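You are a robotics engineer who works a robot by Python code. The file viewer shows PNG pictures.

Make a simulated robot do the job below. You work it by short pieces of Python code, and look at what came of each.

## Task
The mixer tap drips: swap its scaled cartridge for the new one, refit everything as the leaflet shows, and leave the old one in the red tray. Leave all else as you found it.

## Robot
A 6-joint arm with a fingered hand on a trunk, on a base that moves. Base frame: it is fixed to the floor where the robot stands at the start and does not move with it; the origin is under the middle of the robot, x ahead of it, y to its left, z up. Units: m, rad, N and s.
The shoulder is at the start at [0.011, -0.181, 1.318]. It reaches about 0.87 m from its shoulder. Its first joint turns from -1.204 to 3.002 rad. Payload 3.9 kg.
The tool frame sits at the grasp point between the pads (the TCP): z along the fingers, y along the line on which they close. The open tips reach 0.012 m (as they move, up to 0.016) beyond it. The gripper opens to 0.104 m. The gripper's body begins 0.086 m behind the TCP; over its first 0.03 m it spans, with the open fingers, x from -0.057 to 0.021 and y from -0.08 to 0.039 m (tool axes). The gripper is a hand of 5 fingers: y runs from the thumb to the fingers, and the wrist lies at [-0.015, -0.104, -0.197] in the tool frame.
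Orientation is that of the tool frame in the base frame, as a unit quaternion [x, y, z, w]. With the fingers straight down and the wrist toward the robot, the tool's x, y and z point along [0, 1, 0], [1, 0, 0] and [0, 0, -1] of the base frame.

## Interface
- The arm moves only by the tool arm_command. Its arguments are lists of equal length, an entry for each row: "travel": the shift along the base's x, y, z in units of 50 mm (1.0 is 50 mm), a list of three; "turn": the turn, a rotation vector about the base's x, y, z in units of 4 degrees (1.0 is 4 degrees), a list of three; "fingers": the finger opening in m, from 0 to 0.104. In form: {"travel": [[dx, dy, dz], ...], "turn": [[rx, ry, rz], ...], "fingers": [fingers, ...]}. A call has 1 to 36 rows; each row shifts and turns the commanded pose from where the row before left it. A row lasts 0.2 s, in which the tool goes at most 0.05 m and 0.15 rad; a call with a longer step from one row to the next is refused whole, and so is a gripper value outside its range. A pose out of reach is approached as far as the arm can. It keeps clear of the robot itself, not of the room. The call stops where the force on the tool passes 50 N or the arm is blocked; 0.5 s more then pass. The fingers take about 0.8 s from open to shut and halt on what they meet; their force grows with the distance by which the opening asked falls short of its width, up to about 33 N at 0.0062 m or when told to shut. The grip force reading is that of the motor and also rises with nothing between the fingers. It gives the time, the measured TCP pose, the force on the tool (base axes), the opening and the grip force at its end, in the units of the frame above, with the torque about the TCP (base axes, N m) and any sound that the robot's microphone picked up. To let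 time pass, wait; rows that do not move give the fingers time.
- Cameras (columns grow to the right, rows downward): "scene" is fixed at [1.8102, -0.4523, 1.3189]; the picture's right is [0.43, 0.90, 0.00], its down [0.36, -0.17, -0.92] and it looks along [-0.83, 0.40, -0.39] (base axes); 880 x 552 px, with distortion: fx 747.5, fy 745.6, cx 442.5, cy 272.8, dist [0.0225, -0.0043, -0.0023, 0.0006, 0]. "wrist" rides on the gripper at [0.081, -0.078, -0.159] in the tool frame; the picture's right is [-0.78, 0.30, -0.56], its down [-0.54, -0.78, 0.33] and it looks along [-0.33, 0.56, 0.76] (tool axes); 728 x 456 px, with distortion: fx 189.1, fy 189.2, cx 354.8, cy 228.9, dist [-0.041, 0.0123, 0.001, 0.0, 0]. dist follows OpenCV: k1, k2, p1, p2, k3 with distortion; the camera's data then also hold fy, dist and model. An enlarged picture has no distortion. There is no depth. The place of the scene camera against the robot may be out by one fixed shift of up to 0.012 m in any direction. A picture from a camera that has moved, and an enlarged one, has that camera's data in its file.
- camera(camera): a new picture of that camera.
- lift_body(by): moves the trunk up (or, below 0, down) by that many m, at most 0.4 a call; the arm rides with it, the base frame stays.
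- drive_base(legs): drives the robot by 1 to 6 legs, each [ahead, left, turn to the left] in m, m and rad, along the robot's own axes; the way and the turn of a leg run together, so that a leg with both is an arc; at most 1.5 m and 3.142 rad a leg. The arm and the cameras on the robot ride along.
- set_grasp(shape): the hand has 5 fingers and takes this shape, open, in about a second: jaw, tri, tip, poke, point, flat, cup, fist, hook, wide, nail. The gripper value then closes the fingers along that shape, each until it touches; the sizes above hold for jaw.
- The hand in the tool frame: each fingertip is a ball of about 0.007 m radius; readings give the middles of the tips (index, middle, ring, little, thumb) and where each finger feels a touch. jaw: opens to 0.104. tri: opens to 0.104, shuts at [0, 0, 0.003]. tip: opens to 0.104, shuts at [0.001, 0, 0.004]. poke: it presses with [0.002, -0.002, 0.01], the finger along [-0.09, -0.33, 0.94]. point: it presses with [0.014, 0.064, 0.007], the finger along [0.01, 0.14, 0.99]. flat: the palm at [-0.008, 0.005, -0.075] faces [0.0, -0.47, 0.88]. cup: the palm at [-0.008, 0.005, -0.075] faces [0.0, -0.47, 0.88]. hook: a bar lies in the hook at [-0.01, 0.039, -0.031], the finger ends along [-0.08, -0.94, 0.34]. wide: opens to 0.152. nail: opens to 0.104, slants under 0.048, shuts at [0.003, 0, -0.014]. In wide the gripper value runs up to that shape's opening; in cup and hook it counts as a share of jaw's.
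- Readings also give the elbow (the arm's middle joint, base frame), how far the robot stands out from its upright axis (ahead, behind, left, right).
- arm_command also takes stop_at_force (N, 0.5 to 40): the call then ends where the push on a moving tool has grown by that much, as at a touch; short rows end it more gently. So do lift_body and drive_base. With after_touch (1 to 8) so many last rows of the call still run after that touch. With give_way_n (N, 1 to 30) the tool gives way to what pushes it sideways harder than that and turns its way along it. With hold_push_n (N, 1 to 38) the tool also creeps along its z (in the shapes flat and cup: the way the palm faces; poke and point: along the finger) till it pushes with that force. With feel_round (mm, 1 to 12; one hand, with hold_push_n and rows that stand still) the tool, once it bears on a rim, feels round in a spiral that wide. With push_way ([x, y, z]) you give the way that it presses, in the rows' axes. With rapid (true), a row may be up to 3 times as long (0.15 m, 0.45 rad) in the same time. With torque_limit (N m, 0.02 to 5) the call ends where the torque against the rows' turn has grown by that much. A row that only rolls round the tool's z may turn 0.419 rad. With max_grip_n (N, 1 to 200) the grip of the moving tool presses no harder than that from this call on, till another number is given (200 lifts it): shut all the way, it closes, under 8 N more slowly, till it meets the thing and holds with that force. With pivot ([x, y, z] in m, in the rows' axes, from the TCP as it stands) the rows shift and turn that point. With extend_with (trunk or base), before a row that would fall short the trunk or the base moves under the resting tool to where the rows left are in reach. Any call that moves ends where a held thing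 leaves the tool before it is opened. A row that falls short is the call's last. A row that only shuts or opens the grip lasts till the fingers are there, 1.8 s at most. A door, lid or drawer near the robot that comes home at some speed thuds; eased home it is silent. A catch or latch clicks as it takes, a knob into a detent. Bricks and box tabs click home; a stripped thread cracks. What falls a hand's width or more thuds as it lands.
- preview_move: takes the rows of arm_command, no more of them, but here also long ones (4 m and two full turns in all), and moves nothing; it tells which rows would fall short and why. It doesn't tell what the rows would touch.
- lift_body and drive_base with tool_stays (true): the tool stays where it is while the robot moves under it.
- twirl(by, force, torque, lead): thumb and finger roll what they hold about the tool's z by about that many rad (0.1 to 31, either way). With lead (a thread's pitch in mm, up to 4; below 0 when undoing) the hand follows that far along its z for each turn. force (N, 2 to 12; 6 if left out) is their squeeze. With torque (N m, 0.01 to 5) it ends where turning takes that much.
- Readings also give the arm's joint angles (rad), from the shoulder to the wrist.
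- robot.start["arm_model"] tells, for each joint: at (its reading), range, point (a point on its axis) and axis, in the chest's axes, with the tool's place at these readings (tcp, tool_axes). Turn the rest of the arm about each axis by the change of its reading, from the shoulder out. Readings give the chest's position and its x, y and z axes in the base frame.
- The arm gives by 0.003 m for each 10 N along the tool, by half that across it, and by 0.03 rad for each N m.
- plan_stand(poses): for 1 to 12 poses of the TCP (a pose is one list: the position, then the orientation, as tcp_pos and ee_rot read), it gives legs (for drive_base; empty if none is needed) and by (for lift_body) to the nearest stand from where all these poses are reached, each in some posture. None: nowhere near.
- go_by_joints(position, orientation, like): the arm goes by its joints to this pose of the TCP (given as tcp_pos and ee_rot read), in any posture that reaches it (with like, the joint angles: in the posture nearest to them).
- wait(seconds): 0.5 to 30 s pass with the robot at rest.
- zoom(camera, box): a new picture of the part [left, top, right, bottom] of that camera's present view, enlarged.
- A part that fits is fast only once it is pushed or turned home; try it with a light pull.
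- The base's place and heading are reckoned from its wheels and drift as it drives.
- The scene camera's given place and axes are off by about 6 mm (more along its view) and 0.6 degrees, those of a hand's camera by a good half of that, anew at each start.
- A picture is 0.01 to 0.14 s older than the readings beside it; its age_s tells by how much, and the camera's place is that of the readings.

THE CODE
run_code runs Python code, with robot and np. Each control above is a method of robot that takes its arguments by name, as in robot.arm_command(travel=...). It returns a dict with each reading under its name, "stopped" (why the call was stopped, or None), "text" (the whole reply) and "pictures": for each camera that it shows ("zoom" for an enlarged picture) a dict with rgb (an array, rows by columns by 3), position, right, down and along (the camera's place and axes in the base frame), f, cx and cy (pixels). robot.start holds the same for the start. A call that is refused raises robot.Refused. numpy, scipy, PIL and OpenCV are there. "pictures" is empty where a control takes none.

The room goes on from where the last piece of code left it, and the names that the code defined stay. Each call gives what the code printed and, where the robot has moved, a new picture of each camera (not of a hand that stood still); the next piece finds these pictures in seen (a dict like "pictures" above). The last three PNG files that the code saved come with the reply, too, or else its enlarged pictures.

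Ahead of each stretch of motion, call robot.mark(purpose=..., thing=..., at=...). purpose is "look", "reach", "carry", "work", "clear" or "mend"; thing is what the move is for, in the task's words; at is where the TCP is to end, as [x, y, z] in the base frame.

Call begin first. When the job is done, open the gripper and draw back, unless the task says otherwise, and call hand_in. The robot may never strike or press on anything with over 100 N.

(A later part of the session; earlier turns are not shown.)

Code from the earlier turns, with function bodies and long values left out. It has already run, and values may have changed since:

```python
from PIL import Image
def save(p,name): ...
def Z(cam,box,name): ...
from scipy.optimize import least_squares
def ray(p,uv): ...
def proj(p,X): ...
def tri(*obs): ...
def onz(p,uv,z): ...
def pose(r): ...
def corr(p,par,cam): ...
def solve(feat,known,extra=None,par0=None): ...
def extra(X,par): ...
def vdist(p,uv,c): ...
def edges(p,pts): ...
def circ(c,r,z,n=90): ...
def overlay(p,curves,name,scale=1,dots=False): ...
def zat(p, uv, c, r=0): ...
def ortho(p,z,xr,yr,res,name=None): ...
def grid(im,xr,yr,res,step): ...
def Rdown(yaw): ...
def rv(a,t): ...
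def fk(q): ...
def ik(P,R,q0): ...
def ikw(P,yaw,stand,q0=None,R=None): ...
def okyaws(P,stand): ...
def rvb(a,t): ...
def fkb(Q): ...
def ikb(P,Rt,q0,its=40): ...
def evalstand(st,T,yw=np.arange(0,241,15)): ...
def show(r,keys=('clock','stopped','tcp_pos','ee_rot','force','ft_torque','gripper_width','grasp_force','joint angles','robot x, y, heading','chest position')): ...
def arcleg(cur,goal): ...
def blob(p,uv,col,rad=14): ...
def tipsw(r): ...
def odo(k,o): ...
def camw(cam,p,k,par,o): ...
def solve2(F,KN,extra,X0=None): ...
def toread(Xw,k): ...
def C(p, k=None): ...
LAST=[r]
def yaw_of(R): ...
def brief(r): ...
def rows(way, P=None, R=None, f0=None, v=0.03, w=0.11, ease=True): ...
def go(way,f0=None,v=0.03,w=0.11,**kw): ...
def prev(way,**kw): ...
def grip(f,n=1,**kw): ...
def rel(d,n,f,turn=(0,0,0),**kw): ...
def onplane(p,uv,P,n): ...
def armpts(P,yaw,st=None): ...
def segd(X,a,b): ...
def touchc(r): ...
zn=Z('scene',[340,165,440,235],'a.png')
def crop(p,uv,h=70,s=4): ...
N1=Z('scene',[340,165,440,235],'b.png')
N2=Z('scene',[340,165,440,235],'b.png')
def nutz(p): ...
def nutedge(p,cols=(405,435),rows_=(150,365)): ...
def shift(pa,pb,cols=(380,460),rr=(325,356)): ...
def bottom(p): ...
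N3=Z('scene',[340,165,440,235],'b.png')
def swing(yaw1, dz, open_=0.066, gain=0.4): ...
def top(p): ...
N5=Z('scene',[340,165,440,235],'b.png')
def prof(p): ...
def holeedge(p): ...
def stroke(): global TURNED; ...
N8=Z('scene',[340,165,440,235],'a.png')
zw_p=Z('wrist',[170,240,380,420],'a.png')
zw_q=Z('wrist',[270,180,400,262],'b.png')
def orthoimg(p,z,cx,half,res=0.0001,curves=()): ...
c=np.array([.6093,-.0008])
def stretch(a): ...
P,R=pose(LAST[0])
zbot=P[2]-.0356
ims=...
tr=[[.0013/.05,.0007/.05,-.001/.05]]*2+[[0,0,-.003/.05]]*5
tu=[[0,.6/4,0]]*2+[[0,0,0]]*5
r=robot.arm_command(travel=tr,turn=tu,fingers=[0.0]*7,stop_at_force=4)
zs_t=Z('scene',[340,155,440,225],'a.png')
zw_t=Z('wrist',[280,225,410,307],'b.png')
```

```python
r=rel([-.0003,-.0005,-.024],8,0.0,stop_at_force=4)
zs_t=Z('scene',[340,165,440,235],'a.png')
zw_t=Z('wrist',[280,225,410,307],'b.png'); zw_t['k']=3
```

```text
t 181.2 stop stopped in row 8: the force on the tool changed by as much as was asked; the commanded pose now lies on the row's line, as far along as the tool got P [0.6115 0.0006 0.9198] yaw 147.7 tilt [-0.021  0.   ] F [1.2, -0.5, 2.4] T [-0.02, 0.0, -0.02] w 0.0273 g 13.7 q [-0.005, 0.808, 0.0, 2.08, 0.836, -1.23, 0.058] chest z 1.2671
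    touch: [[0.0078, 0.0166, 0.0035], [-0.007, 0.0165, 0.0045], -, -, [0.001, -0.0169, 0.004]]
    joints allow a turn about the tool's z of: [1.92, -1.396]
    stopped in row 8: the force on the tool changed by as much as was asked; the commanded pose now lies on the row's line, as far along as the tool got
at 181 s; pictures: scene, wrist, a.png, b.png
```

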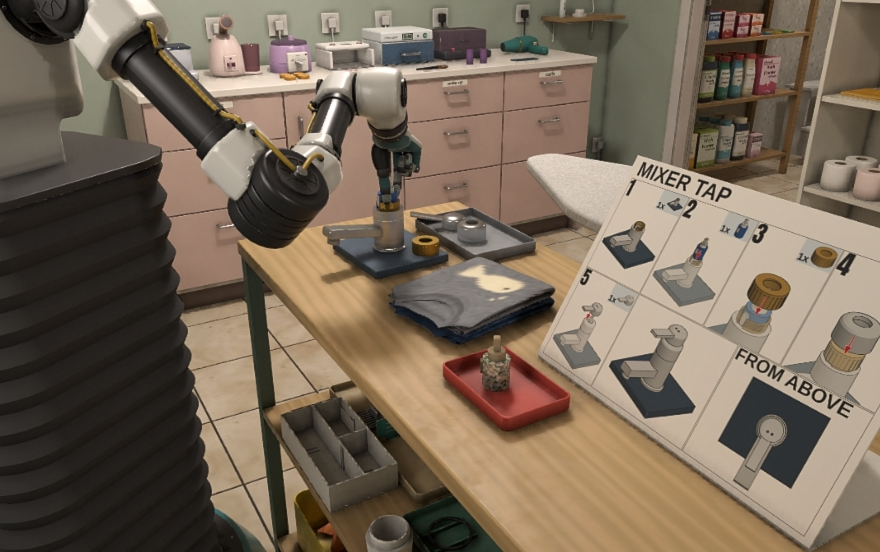

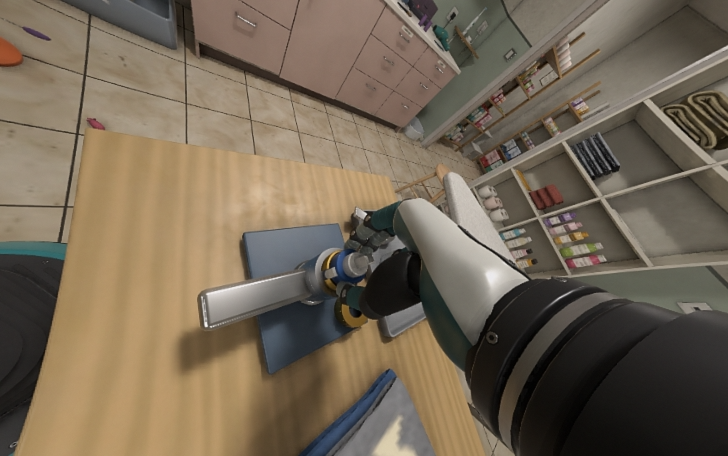

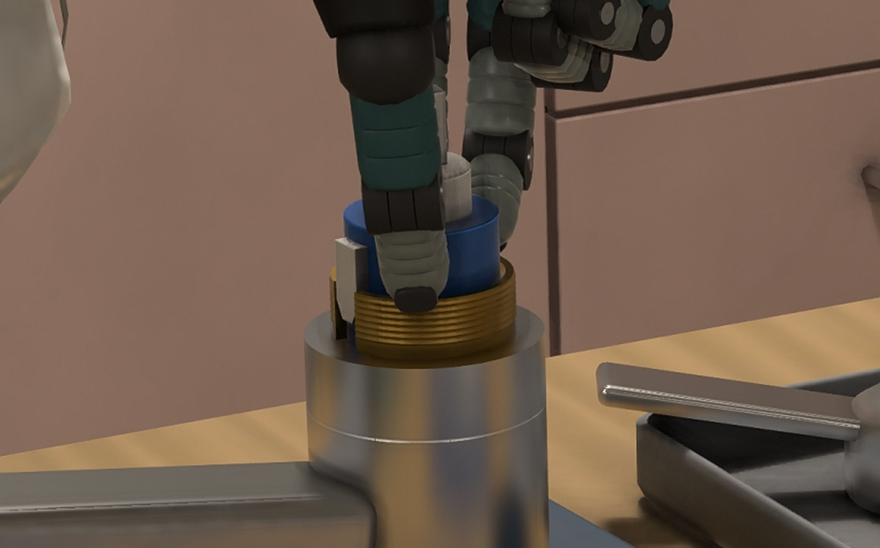

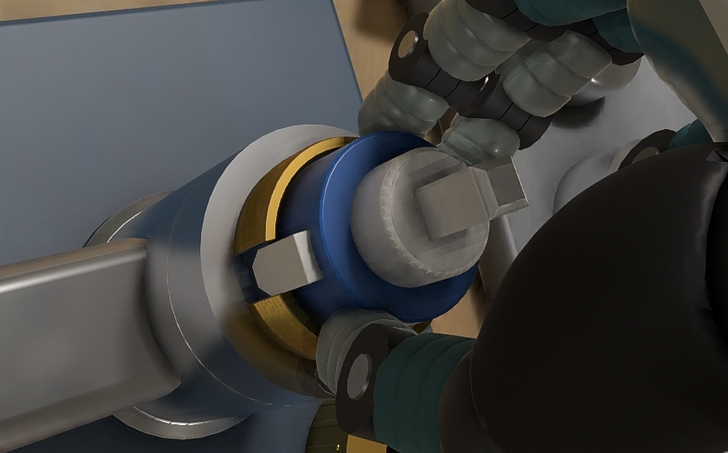

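```python
robot.mark(purpose='clear',thing='new cartridge',at=[*c,0.965])
r=robot.arm_command(travel=[[0,0,0],[0,0,.02],[0,0,.1],[0,0,.3],[0,0,.45]],turn=[[0,0,0]]*2+[[0,-.1,0]]*3,fingers=[.04,.048,.052,.056,.06]); brief(r)
N9=Z('scene',[340,165,440,235],'a.png')
Image.fromarray(np.hstack([np.asarray(N8['rgb'])[60:420,280:570],np.asarray(N9['rgb'])[60:420,280:570]]).astype('uint8')).resize((1160,720),Image.LANCZOS).save('a.png')
zw_u=Z('wrist',[280,225,410,345],'b.png'); zw_u['k']=3
```

```text
t 183.3 stop None P [ 0.6102 -0.      0.963 ] yaw 147.9 tilt [-0.001 -0.003] F [0.4, 0.8, -0.4] T [-0.02, 0.01, 0.01] w 0.0588 g 0.1 q [0.051, 0.899, 0.0, 2.143, 0.902, -1.306, 0.141] chest z 1.2671
    joints allow a turn about the tool's z of: [1.745, -1.222]
at 183 s; pictures: scene, wrist, a.png, b.png
```

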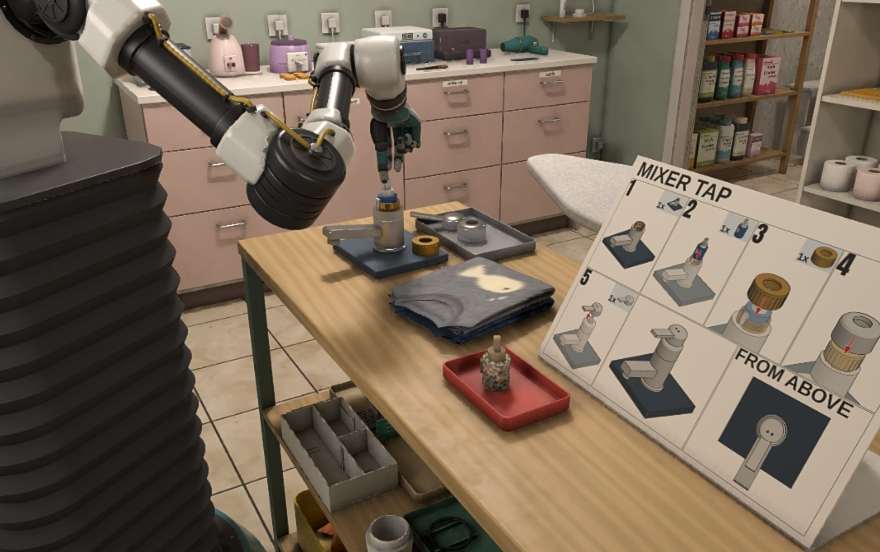

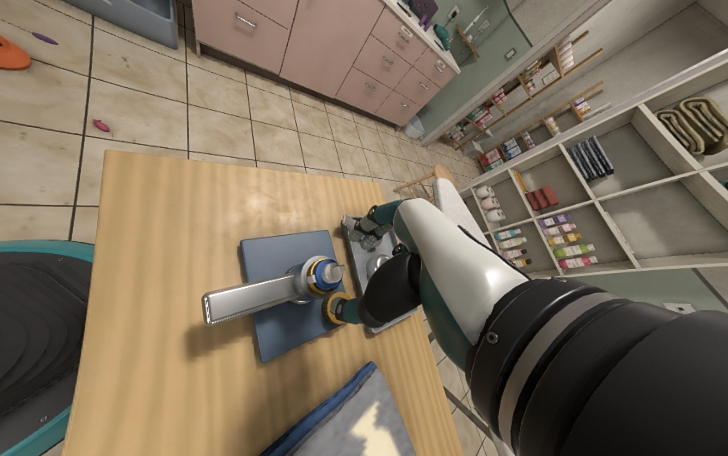

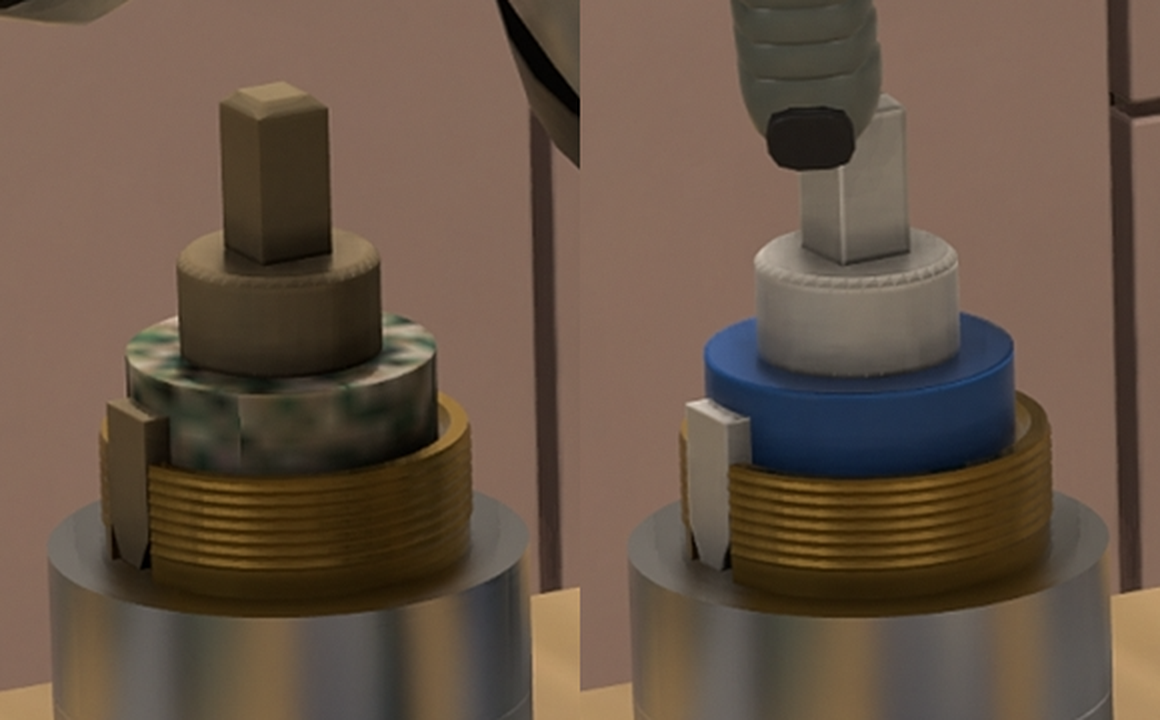

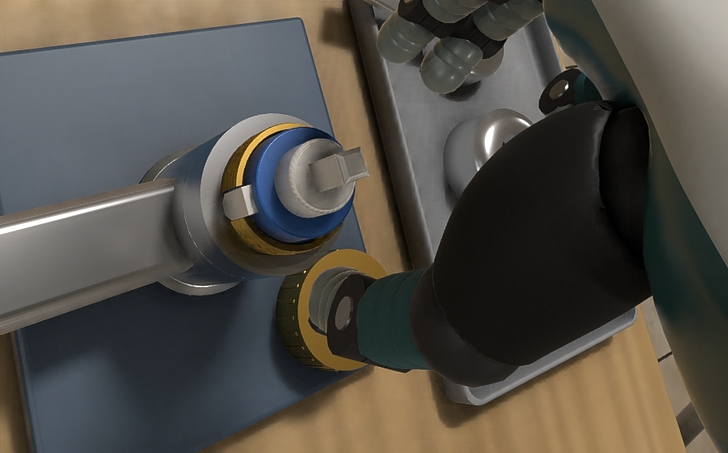

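```python
zs_v=Z('scene',[395,195,495,265],'b.png')
nutc=np.array([.657,.0505]);domec=np.array([.597,.172]);levc=np.array([.526,.166])
Image.fromarray(stretch(np.hstack([orthoimg(zw_p,.8405,nutc,.03,res=.00012,curves=[(.024,'red'),(.0122,'cyan')]),orthoimg(zw_q,.838,domec,.03,res=.00012,curves=[(.0125,'cyan')]),orthoimg(zw_u,.8405,nutc,.03,res=.00012,curves=[(.024,'red')])]))).save('a.png')
overlay(zs_v,[circ(nutc,.024,.8405),circ(domec,.0277,.805),circ(domec,.0125,.838),circ(levc,.024,.805)],'b.png',1.3)
```

```text
at 183 s; pictures: a.png, b.png
```

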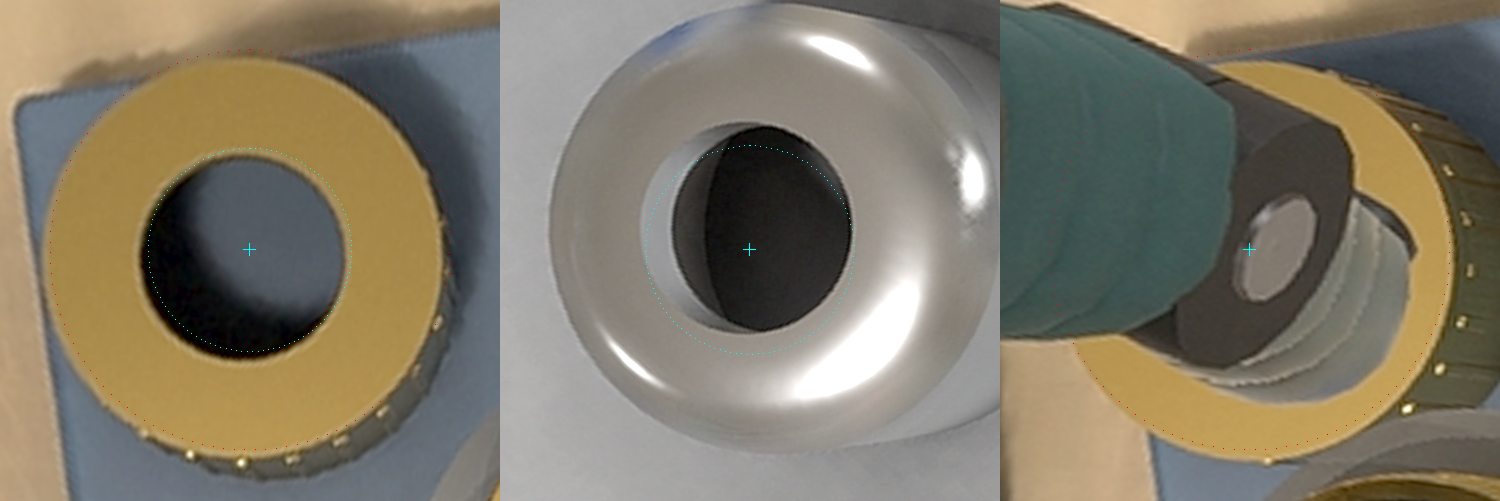

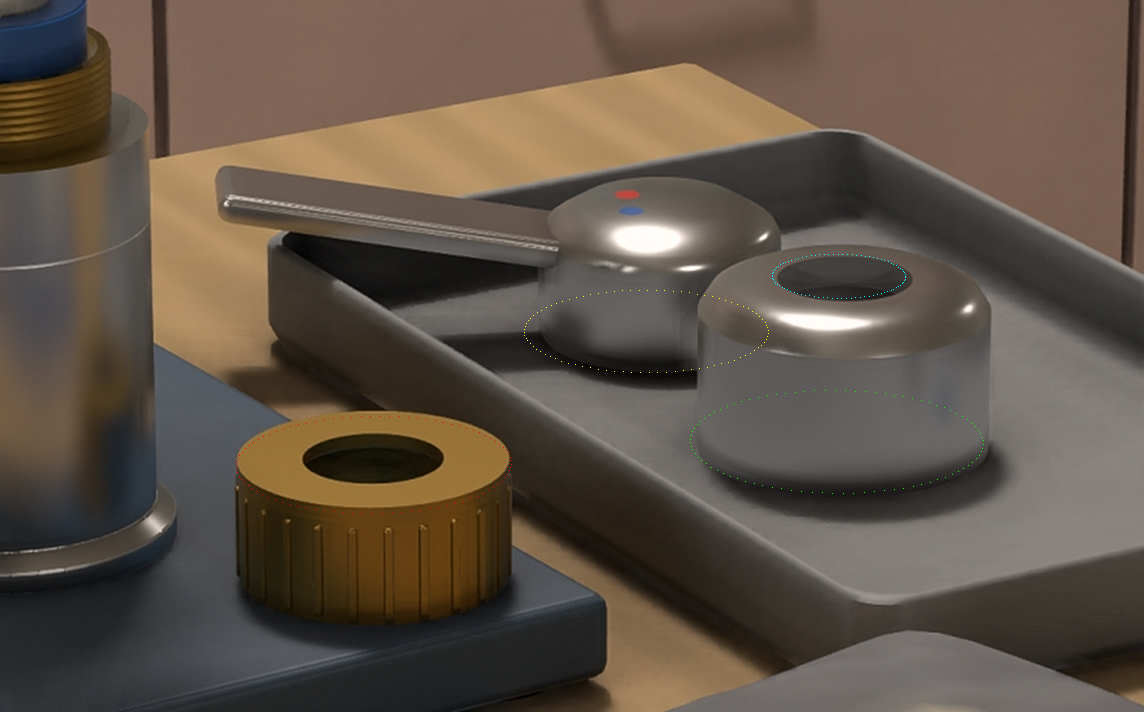

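```python
nutc=np.array([.6560,.0509])
robot.mark(purpose='reach',thing='cartridge nut',at=[*nutc,0.835])
r=go([([.635,.027,.968],144,.066,.02),([.654,.049,.945],141,.066),([*nutc,.89],140,.066),([*nutc,.858],140,.066,.016)],v=.028)
zw_v=Z('wrist',[280,220,410,302],'b.png'); zw_v['k']=3
overlay(zw_v,[circ(nutc,.024,.841),circ(nutc,.0123,.841)],'b.png',1.5)
```

```text
t 185.9 stop None P [0.6561 0.0493 0.8573] yaw 140.2 tilt [0.004 0.002] F [-0.7, -1.3, 0.1] T [0.0, 0.0, -0.01] w 0.066 g 0.1 q [-0.016, 0.785, 0.0, 1.836, 0.791, -1.079, -0.003] chest z 1.2671
    joints allow a turn about the tool's z of: [2.269, -1.571]
at 186 s; pictures: scene, wrist, b.png
```

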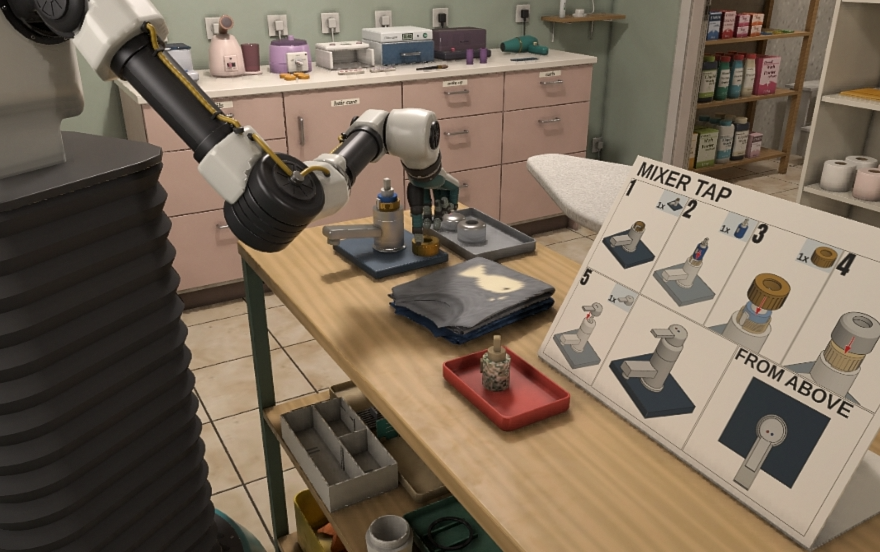

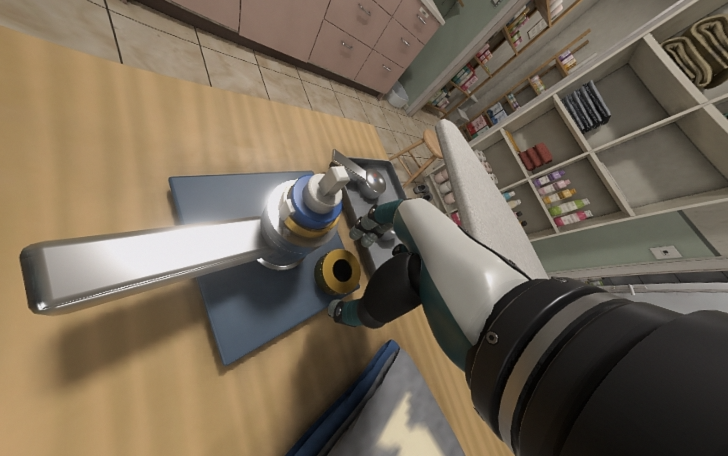

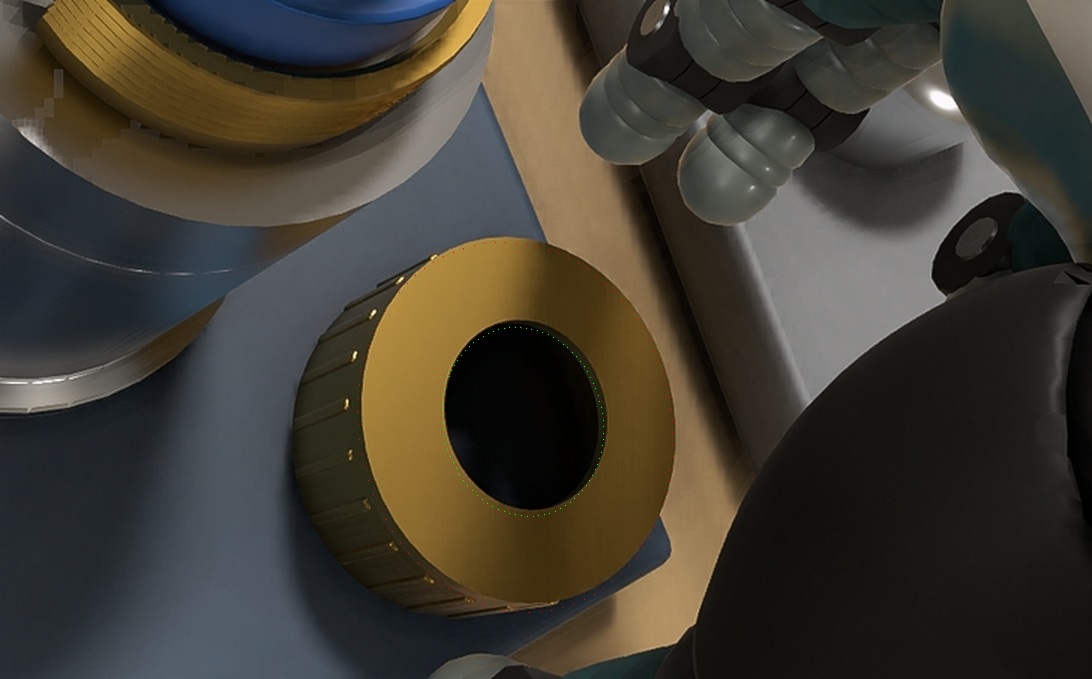

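```python
tg=[.6555,.0510,.835]
r=go([(tg,140,.064,.008),(tg,140,.056),(tg,140,.051),(tg,140,0.0),(tg,140,0.0)],max_grip_n=20)
print(r['fingertips']);print(touchc(r)); G_nut2=r
if r['touch'][0] and r['touch'][1] and r['touch'][4]:
    robot.mark(purpose='carry',thing='cartridge nut',at=[*c,0.922])
    r=go([([.6555,.051,.86],140,0,.013),([.655,.05,.945],141,0),([.645,.039,.974],143,0,.02),([.62,.011,.978],146,0,.02),([*c,.974],148,0,.012),([*c,.952],148,0,.008)],v=.028)
    print(r['fingertips'])
    zs_t=Z('scene',[340,155,440,225],'a.png')
    zw_t=Z('wrist',[280,225,410,307],'b.png'); zw_t['k']=3
```

```text
t 188.4 stop None P [0.6554 0.053  0.8351] yaw 140.2 tilt [0.004 0.002] F [0.2, 0.4, -0.5] T [0.01, 0.01, 0.0] w 0.0404 g 19.7 q [-0.003, 0.731, 0.0, 1.775, 0.768, -1.056, -0.061] chest z 1.2671
    mean force: [0.05, 0.07, 0.05]
    touch: [[0.0092, 0.0256, 0.0037], [-0.0073, 0.024, 0.0031], -, -, [0.0008, -0.0194, 0.0028]]
    joints allow a turn about the tool's z of: [2.443, -1.571]
[[0.0091, 0.0294, 0.0043], [-0.0092, 0.0274, 0.0033], [-0.025, -0.007, -0.0605], [-0.0364, -0.007, -0.066], [-0.0001, -0.0253, 0.0028]]
(array([0.003 , 0.0035]), np.float64(0.022977242533175245), array([0.6508, 0.0529, 0.8319]))
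t 191.8 stop None P [0.6105 0.0004 0.953 ] yaw 147.9 tilt [-0.002 -0.005] F [0.1, 0.3, 0.4] T [-0.02, 0.02, -0.01] w 0.039 g 20.0 q [0.037, 0.876, 0.0, 2.135, 0.885, -1.293, 0.126] chest z 1.2671
    touch: [[0.0091, 0.025, 0.0035], [-0.0066, 0.024, 0.0036], -, -, [0.0012, -0.0193, 0.0031]]
    joints allow a turn about the tool's z of: [1.745, -1.222]
[[0.0091, 0.0293, 0.0039], [-0.009, 0.0283, 0.0035], [-0.0247, -0.0043, -0.0654], [-0.0367, -0.005, -0.0698], [-0.0001, -0.0253, 0.0028]]
at 192 s; pictures: scene, wrist, a.png, b.png
```

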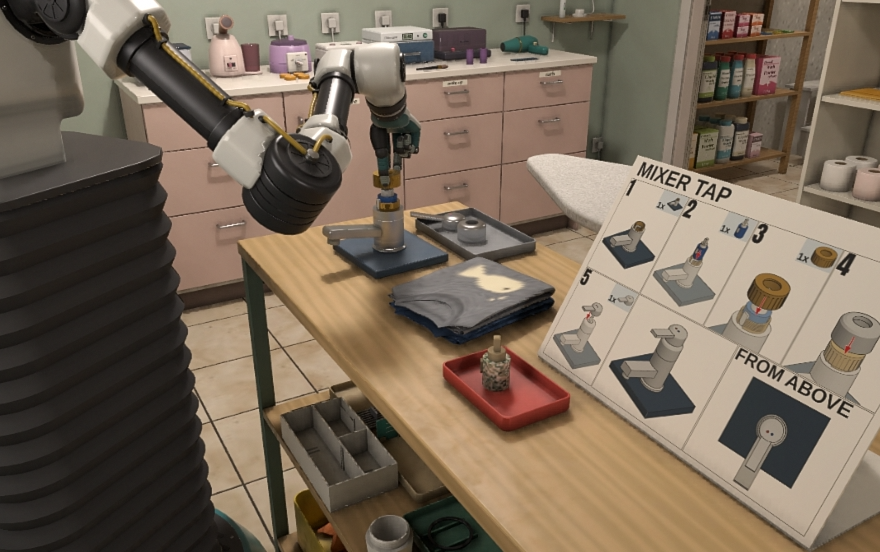

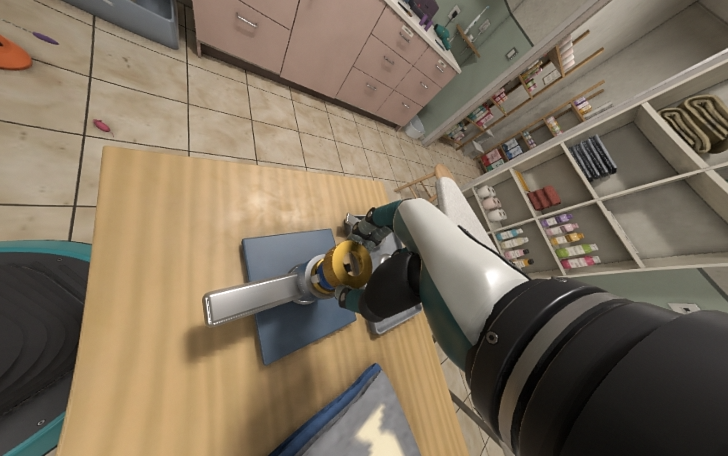

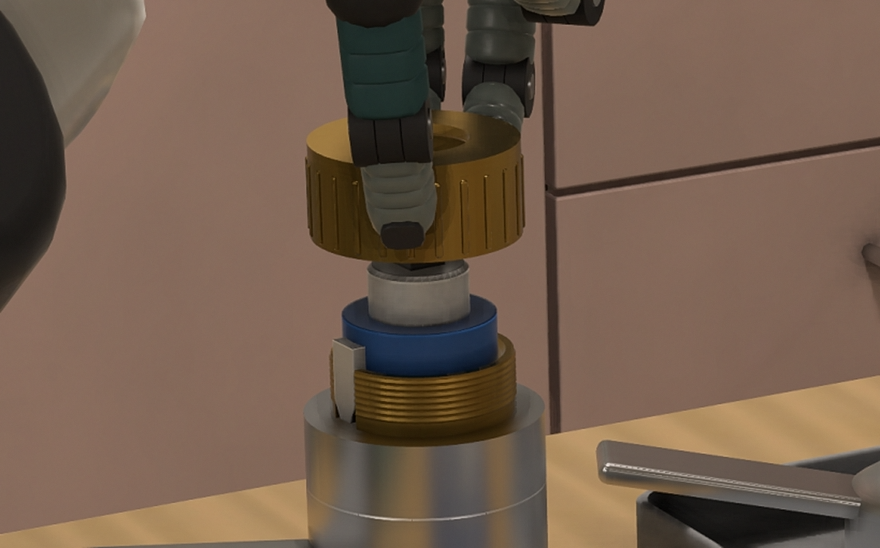

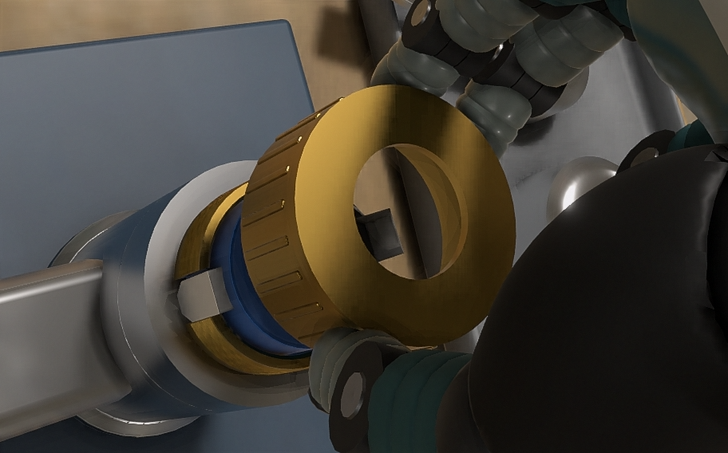

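```python
def fitcirc(obs,r,x0,tilt=False):
    def res(x):
        out=[]
        n=np.array([x[3],x[4],1.]) if tilt else np.array([0,0,1.]); n/=np.linalg.norm(n)
        u=np.cross([0,1,0],n);u/=np.linalg.norm(u);v=np.cross(n,u)
        t=np.linspace(0,2*np.pi,1440);Pc=x[:3]+r*(np.outer(np.cos(t),u)+np.outer(np.sin(t),v))
        for p,uvs in obs:
            q=proj(C(p),Pc)
            for uv in uvs:
                d=np.linalg.norm(q-uv,axis=1);i=min(np.argmin(d),len(t)-2);tn=q[i+1]-q[i];tn/=np.linalg.norm(tn)
                out.append((uv[0]-q[i,0])*tn[1]-(uv[1]-q[i,1])*tn[0])
        return np.array(out)
    s=least_squares(res,np.r_[x0,0,0] if tilt else np.array(x0,float),x_scale=1e-3,diff_step=None,method='lm')
    return s.x,np.abs(s.fun).mean().round(2)
def snap(p,Xc,r,angs,w=7,tiltv=None,chan=None):
    # snap a projected horizontal circle to the strongest edge along its normal
    from scipy.ndimage import map_coordinates,gaussian_filter
    im=gaussian_filter(np.asarray(p['rgb']).astype(float),(.8,.8,0));q=C(p);out=[]
    for a in np.radians(angs):
        pp=proj(q,[Xc+r*np.array([np.cos(a+d),np.sin(a+d),0]) for d in(0,.01)]);tn=pp[1]-pp[0];tn/=np.linalg.norm(tn);nn=np.array([tn[1],-tn[0]])
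        s_=np.arange(-w,w+.01,.25);L=pp[0]+np.outer(s_,nn)
        pr=np.stack([map_coordinates(im[...,k],[L[:,1],L[:,0]],order=1) for k in range(3)],1)
        g=np.linalg.norm(np.gradient(pr,axis=0),axis=1);out.append(L[np.argmax(g)])
    return np.array(out)
nutobs=[(zw_t,[(295,195),(302,153),(330,108),(383,84.5),(440,98),(495,152),(515.5,228),(505,285),(308,268),(330,305)]),(zs_t,[(306,144),(521,133),(340,119),(470,112.5),(450,163.5),(490,156),(320,157)])]
print(fitcirc(nutobs,.0242,[*c,.959]),fitcirc(nutobs,.0242,[*c,.959],True))
ringobs=[(zw_t,[(199,268),(203,240),(215,212),(232,194),(215,317),(232,342),(262,360)]),(zs_t,[(423,376),(380,375),(470,372),(500,363),(515,348),(330,352)])]
print(fitcirc(ringobs,.021,[*c,.911]))
Image.fromarray(stretch(np.hstack([orthoimg(zw_t,.911,c,.03,res=.00012,curves=[(.0209,'red'),(.0186,'cyan')]),orthoimg(zw_t,.9595,c,.03,res=.00012,curves=[(.0242,'red'),(.0123,'cyan')])]))).save('a.png')
```

```text
(array([ 0.6075, -0.0002,  0.9585]), np.float64(1.04)) (array([ 0.6075, -0.0002,  0.9585, -0.0054,  0.0063]), np.float64(0.93))
(array([ 0.6096, -0.0002,  0.9103]), np.float64(1.02))
at 192 s; pictures: a.png
```

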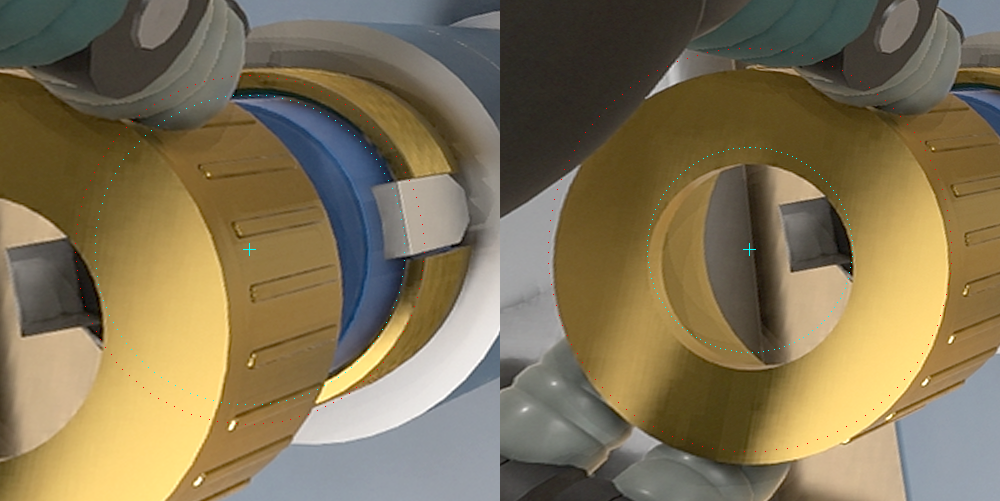

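```python
c=np.array([.6095,-.0004])
robot.mark(purpose='work',thing='cartridge nut',at=[*c,0.921])
tr=[[.001/.05,-.0001/.05,-.004/.05]]*2+[[0,0,-.004/.05]]*3+[[0,0,-.003/.05]]*6
r=robot.arm_command(travel=tr,turn=[[0,0,0]]*len(tr),fingers=[0.0]*len(tr),stop_at_force=4); brief(r)
M1=Z('scene',[340,165,440,235],'a.png')
zw_t=Z('wrist',[280,225,410,307],'b.png'); zw_t['k']=3
```

```text
t 194.5 stop stopped in row 11: the force on the tool changed by as much as was asked; the commanded pose now lies on the row's line, as far along as the tool got P [ 0.6132 -0.0017  0.9209] yaw 147.9 tilt [-0.002 -0.005] F [1.1, -0.5, 1.4] T [0.0, 0.02, 0.03] w 0.0387 g 20.5 q [0.002, 0.805, 0.0, 2.086, 0.831, -1.258, 0.058] chest z 1.2689
    touch: [[0.0091, 0.0245, 0.0047], [-0.0072, 0.0227, 0.0047], -, -, [0.0011, -0.0209, 0.0032]]
    joints allow a turn about the tool's z of: [1.92, -1.222]
    stopped in row 11: the force on the tool changed by as much as was asked; the commanded pose now lies on the row's line, as far along as the tool got
at 194 s; pictures: scene, wrist, a.png, b.png
```

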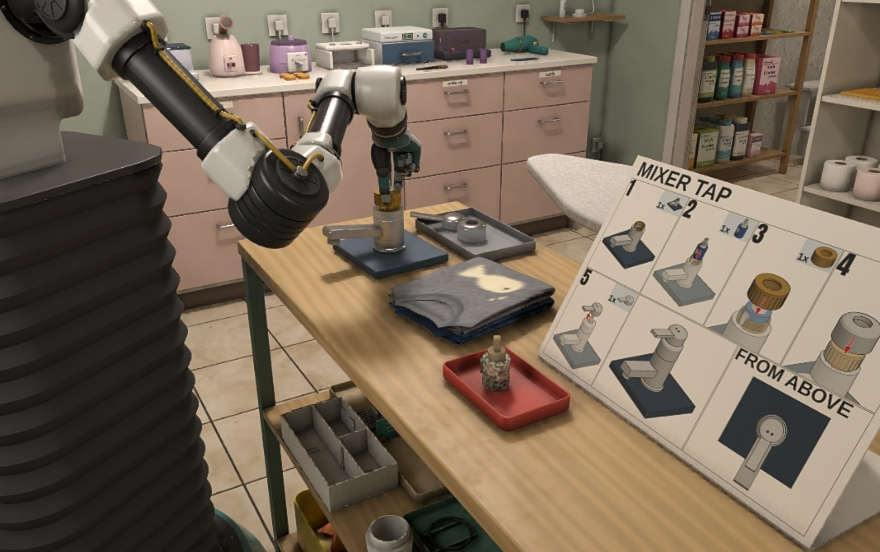

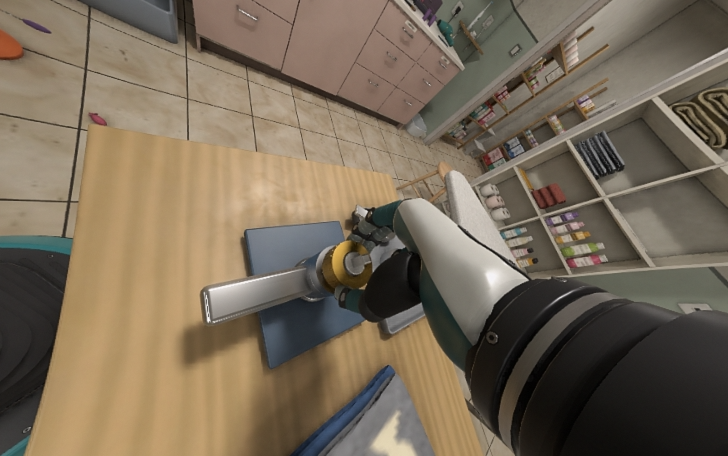

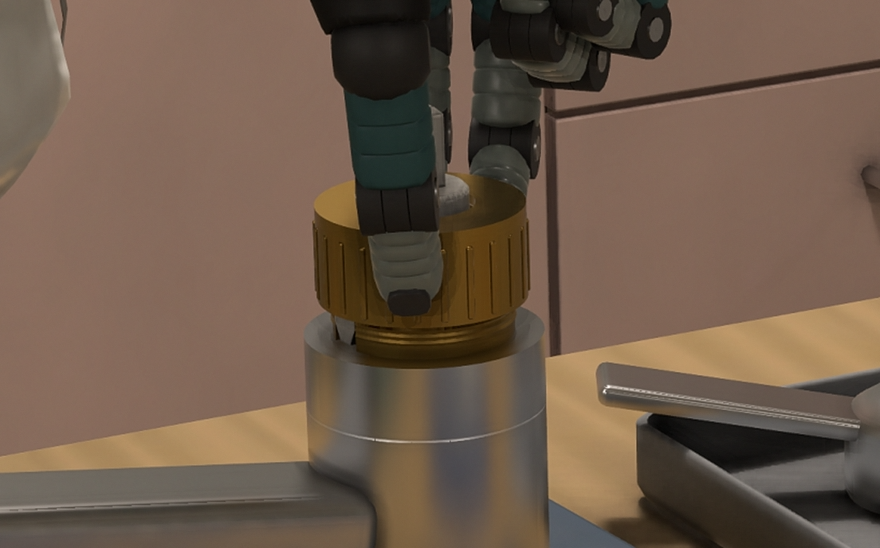

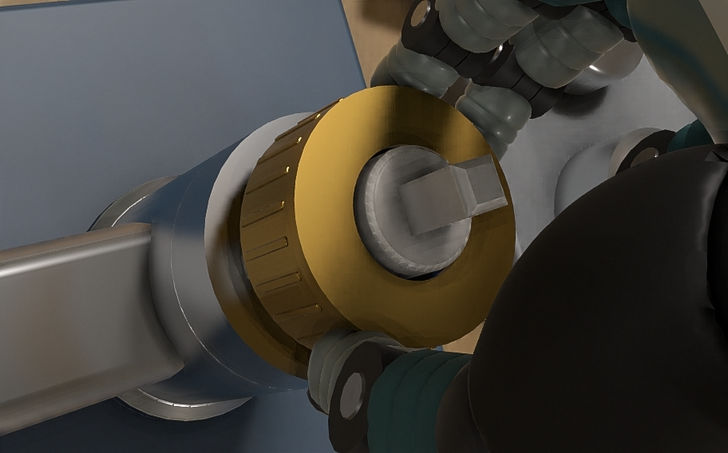

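```python
def rise(p):
    # height of the nut over its first, tight height, from the bottom edge right of the middle
    def e(p,lo_,hi_):
        a=np.asarray(p['rgb']).astype(float)[:,455:470,0].mean(1); g=np.gradient(a)
        return g
    return None
r=rel([0,0,-.0018],13,0.0,turn=(0,0,-88),pivot=[-.0033,.0003,0],torque_limit=0.25)
TIGHT=147.9-yaw_of(pose(r)[1])
M2=Z('scene',[340,165,440,235],'a.png')
print(TIGHT,holeedge(M2)-holeedge(zn))
```

```text
t 197.6 stop None P [ 0.6093 -0.0051  0.9198] yaw 59.5 tilt [-0.003  0.005] F [2.5, -3.7, 3.1] T [0.02, -0.05, 0.03] w 0.039 g 20.1 q [0.278, 0.045, 0.0, 1.857, -0.574, -1.812, 0.983] chest z 1.2686
    touch: [[0.007, 0.0242, 0.0043], [-0.0079, 0.0231, 0.0028], -, -, [0.0001, -0.0209, 0.0025]]
    joints allow a turn about the tool's z of: [0.349, -2.793]
88.3905355000985 0.0005117876557891865
at 198 s; pictures: scene, wrist, a.png
```

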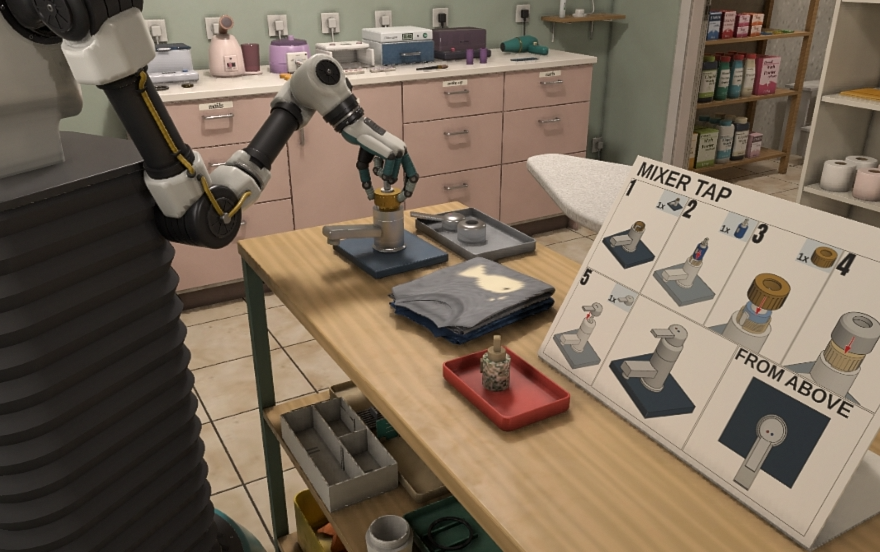

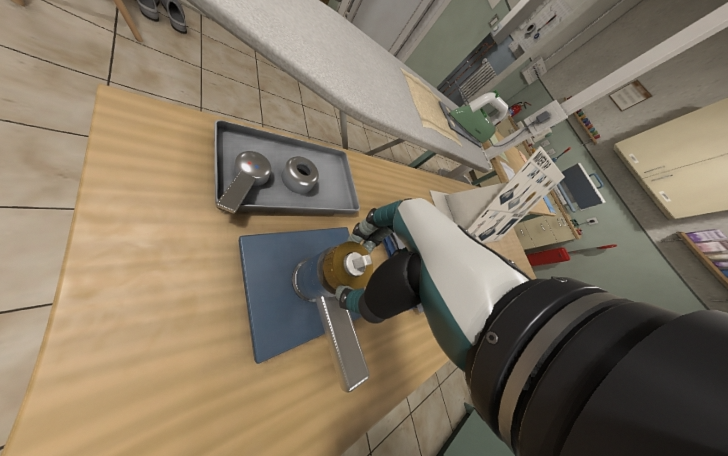

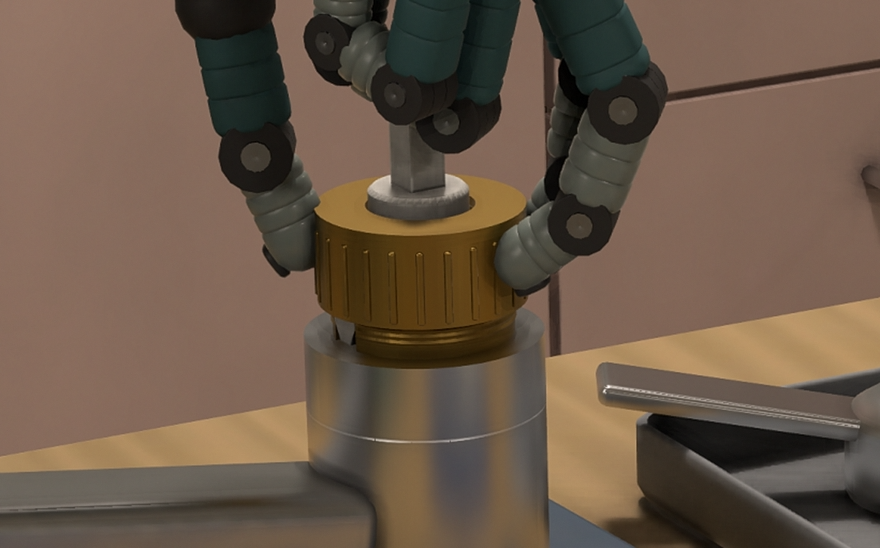

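```python
def holev(p):
    im=np.asarray(p['rgb']).astype(float)[:,414:428].mean(1); b=(im[:,0]-im[:,2])/im.sum(1)
    lv=(b[246:250].mean()+np.median(b[205:213]))/2
    i=245
    while b[i]>lv and i>200: i-=1
    return i+(lv-b[i])/(b[i+1]-b[i])
def nuth(p): return float(zat(C(p),(421,holev(p)),c,.012)[2]-zat(C(zn),(421,holev(zn)),c,.012)[2])
print([round(nuth(p)*1000,2) for p in (zn,N1,N2,N3,N5,M2)])
def swing2(yaw1,z,open_=.066,gain=.7):
    P,R=pose(LAST[0]); a=np.radians(yaw1-yaw_of(R)); n=int(np.ceil(abs(a)/.27))
    sh=np.r_[(c-P[:2])*gain,z-P[2]]
    tr=[[0,0,0],list(sh/.05)];tu=[[0,0,0]]*2;fi=[open_-.006,open_]
    tr+=[[0,0,0]]*n;tu+=[[0,0,a/n/np.radians(4)]]*n;fi+=[open_]*n
    tr+=[[0,0,0]]*2;tu+=[[0,0,0]]*2;fi+=[.057,0.0]
    r=robot.arm_command(travel=tr,turn=tu,fingers=fi,max_grip_n=30); brief(r); return r
hh=nuth(M2)
for k in range(3):
    r=swing2(210,.9155+hh,gain=1.0 if k==0 else .5); y0=yaw_of(pose(r)[1])
    r=rel([0,0,-.0012],19,0.0,turn=(0,0,-150),torque_limit=0.3); TIGHT+=y0-yaw_of(pose(r)[1])
    M3=Z('scene',[340,165,440,235],'a.png'); h2=nuth(M3); print('>>',TIGHT,h2,h2-hh)
    d=h2-hh; hh=h2
    if r['stopped'] or abs(d+.00063)>.0003 or 'heard' in r['text']: break
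```

```text
[0.0, 0.05, 0.55, 1.11, 2.97, 3.8]
t 204.4 stop None P [0.6071 0.0015 0.9184] yaw 210.4 tilt [0. 0.] F [-0.6, 0.7, 0.6] T [-0.02, 0.03, -0.03] w 0.036 g 29.8 q [0.394, 0.698, 0.0, 1.656, 1.37, -1.794, -1.138] chest z 1.2675
    mean force: [-0.76, 0.13, 0.17]
    touch: [[0.0082, 0.0236, 0.0042], [-0.0065, 0.0217, 0.0038], -, -, [0.0013, -0.022, 0.0027]]
    joints allow a turn about the tool's z of: [3.142, -0.175]
t 208.6 stop None P [ 0.6108 -0.0031  0.9174] yaw 60.6 tilt [-0.004 -0.001] F [3.0, -10.2, 1.8] T [-0.06, 0.01, 0.06] w 0.0337 g 29.8 q [0.272, 0.063, 0.0, 1.859, -0.546, -1.803, 0.979] chest z 1.2691
    touch: [[0.0081, 0.0217, 0.0037], [-0.0083, 0.0214, 0.0033], -, -, [-0.0012, -0.0229, 0.0031]]
    joints allow a turn about the tool's z of: [0.524, -2.793]
>> 238.23563919920264 0.003201065461017283 -0.0006024230787802232
t 215.4 stop None P [0.6086 0.0032 0.9173] yaw 209.6 tilt [-0.003 -0.001] F [-2.3, -0.5, 1.9] T [0.0, 0.03, -0.05] w 0.0358 g 30.3 q [0.393, 0.7, 0.0, 1.656, 1.367, -1.787, -1.129] chest z 1.2677
    mean force: [-0.67, 0.05, 0.6]
    touch: [[0.0087, 0.0236, 0.0045], [-0.0075, 0.0218, 0.0043], -, -, [0.0001, -0.0213, 0.0032]]
    joints allow a turn about the tool's z of: [3.142, -0.175]
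t 219.6 stop None P [ 0.6134 -0.003   0.9171] yaw 59.9 tilt [-0.001 -0.004] F [4.2, -10.9, 4.1] T [-0.08, 0.0, 0.09] w 0.0331 g 29.9 q [0.278, 0.063, 0.0, 1.847, -0.55, -1.808, 0.986] chest z 1.2676
    touch: [[0.0079, 0.022, 0.0036], [-0.0081, 0.0191, 0.0037], -, -, [-0.0012, -0.0242, 0.0031]]
    joints allow a turn about the tool's z of: [0.524, -2.793]
>> 387.9504106050514 0.0025878705919568645 -0.0006131948690604183
t 225.4 stop None P [0.6066 0.0046 0.9164] yaw 209.9 tilt [-0.001 -0.002] F [0.3, 1.0, 0.4] T [0.0, -0.01, -0.03] w 0.0351 g 29.9 q [0.405, 0.686, 0.0, 1.642, 1.353, -1.798, -1.14] chest z 1.2671
    mean force: [-0.2, -0.03, 0.0]
    touch: [[0.0087, 0.024, 0.0049], [-0.0068, 0.021, 0.0039], -, -, [-0.0005, -0.0212, 0.003]]
    joints allow a turn about the tool's z of: [3.142, -0.175]
t 229.6 stop None P [ 0.6118 -0.0004  0.9157] yaw 60.1 tilt [ 0.004 -0.001] F [10.8, -9.9, 3.9] T [0.0, -0.02, 0.09] w 0.0302 g 29.6 q [0.281, 0.059, 0.0, 1.834, -0.557, -1.799, 0.983] chest z 1.2677
    touch: [[0.0073, 0.0202, 0.0043], [-0.0096, 0.0185, 0.0022], -, -, [-0.0071, -0.0236, 0.0024]]
    joints allow a turn about the tool's z of: [0.524, -2.793]
>> 537.7567295918683 0.0019575896551560223 -0.0006302809368008422
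at 230 s; pictures: scene, wrist, a.png
```

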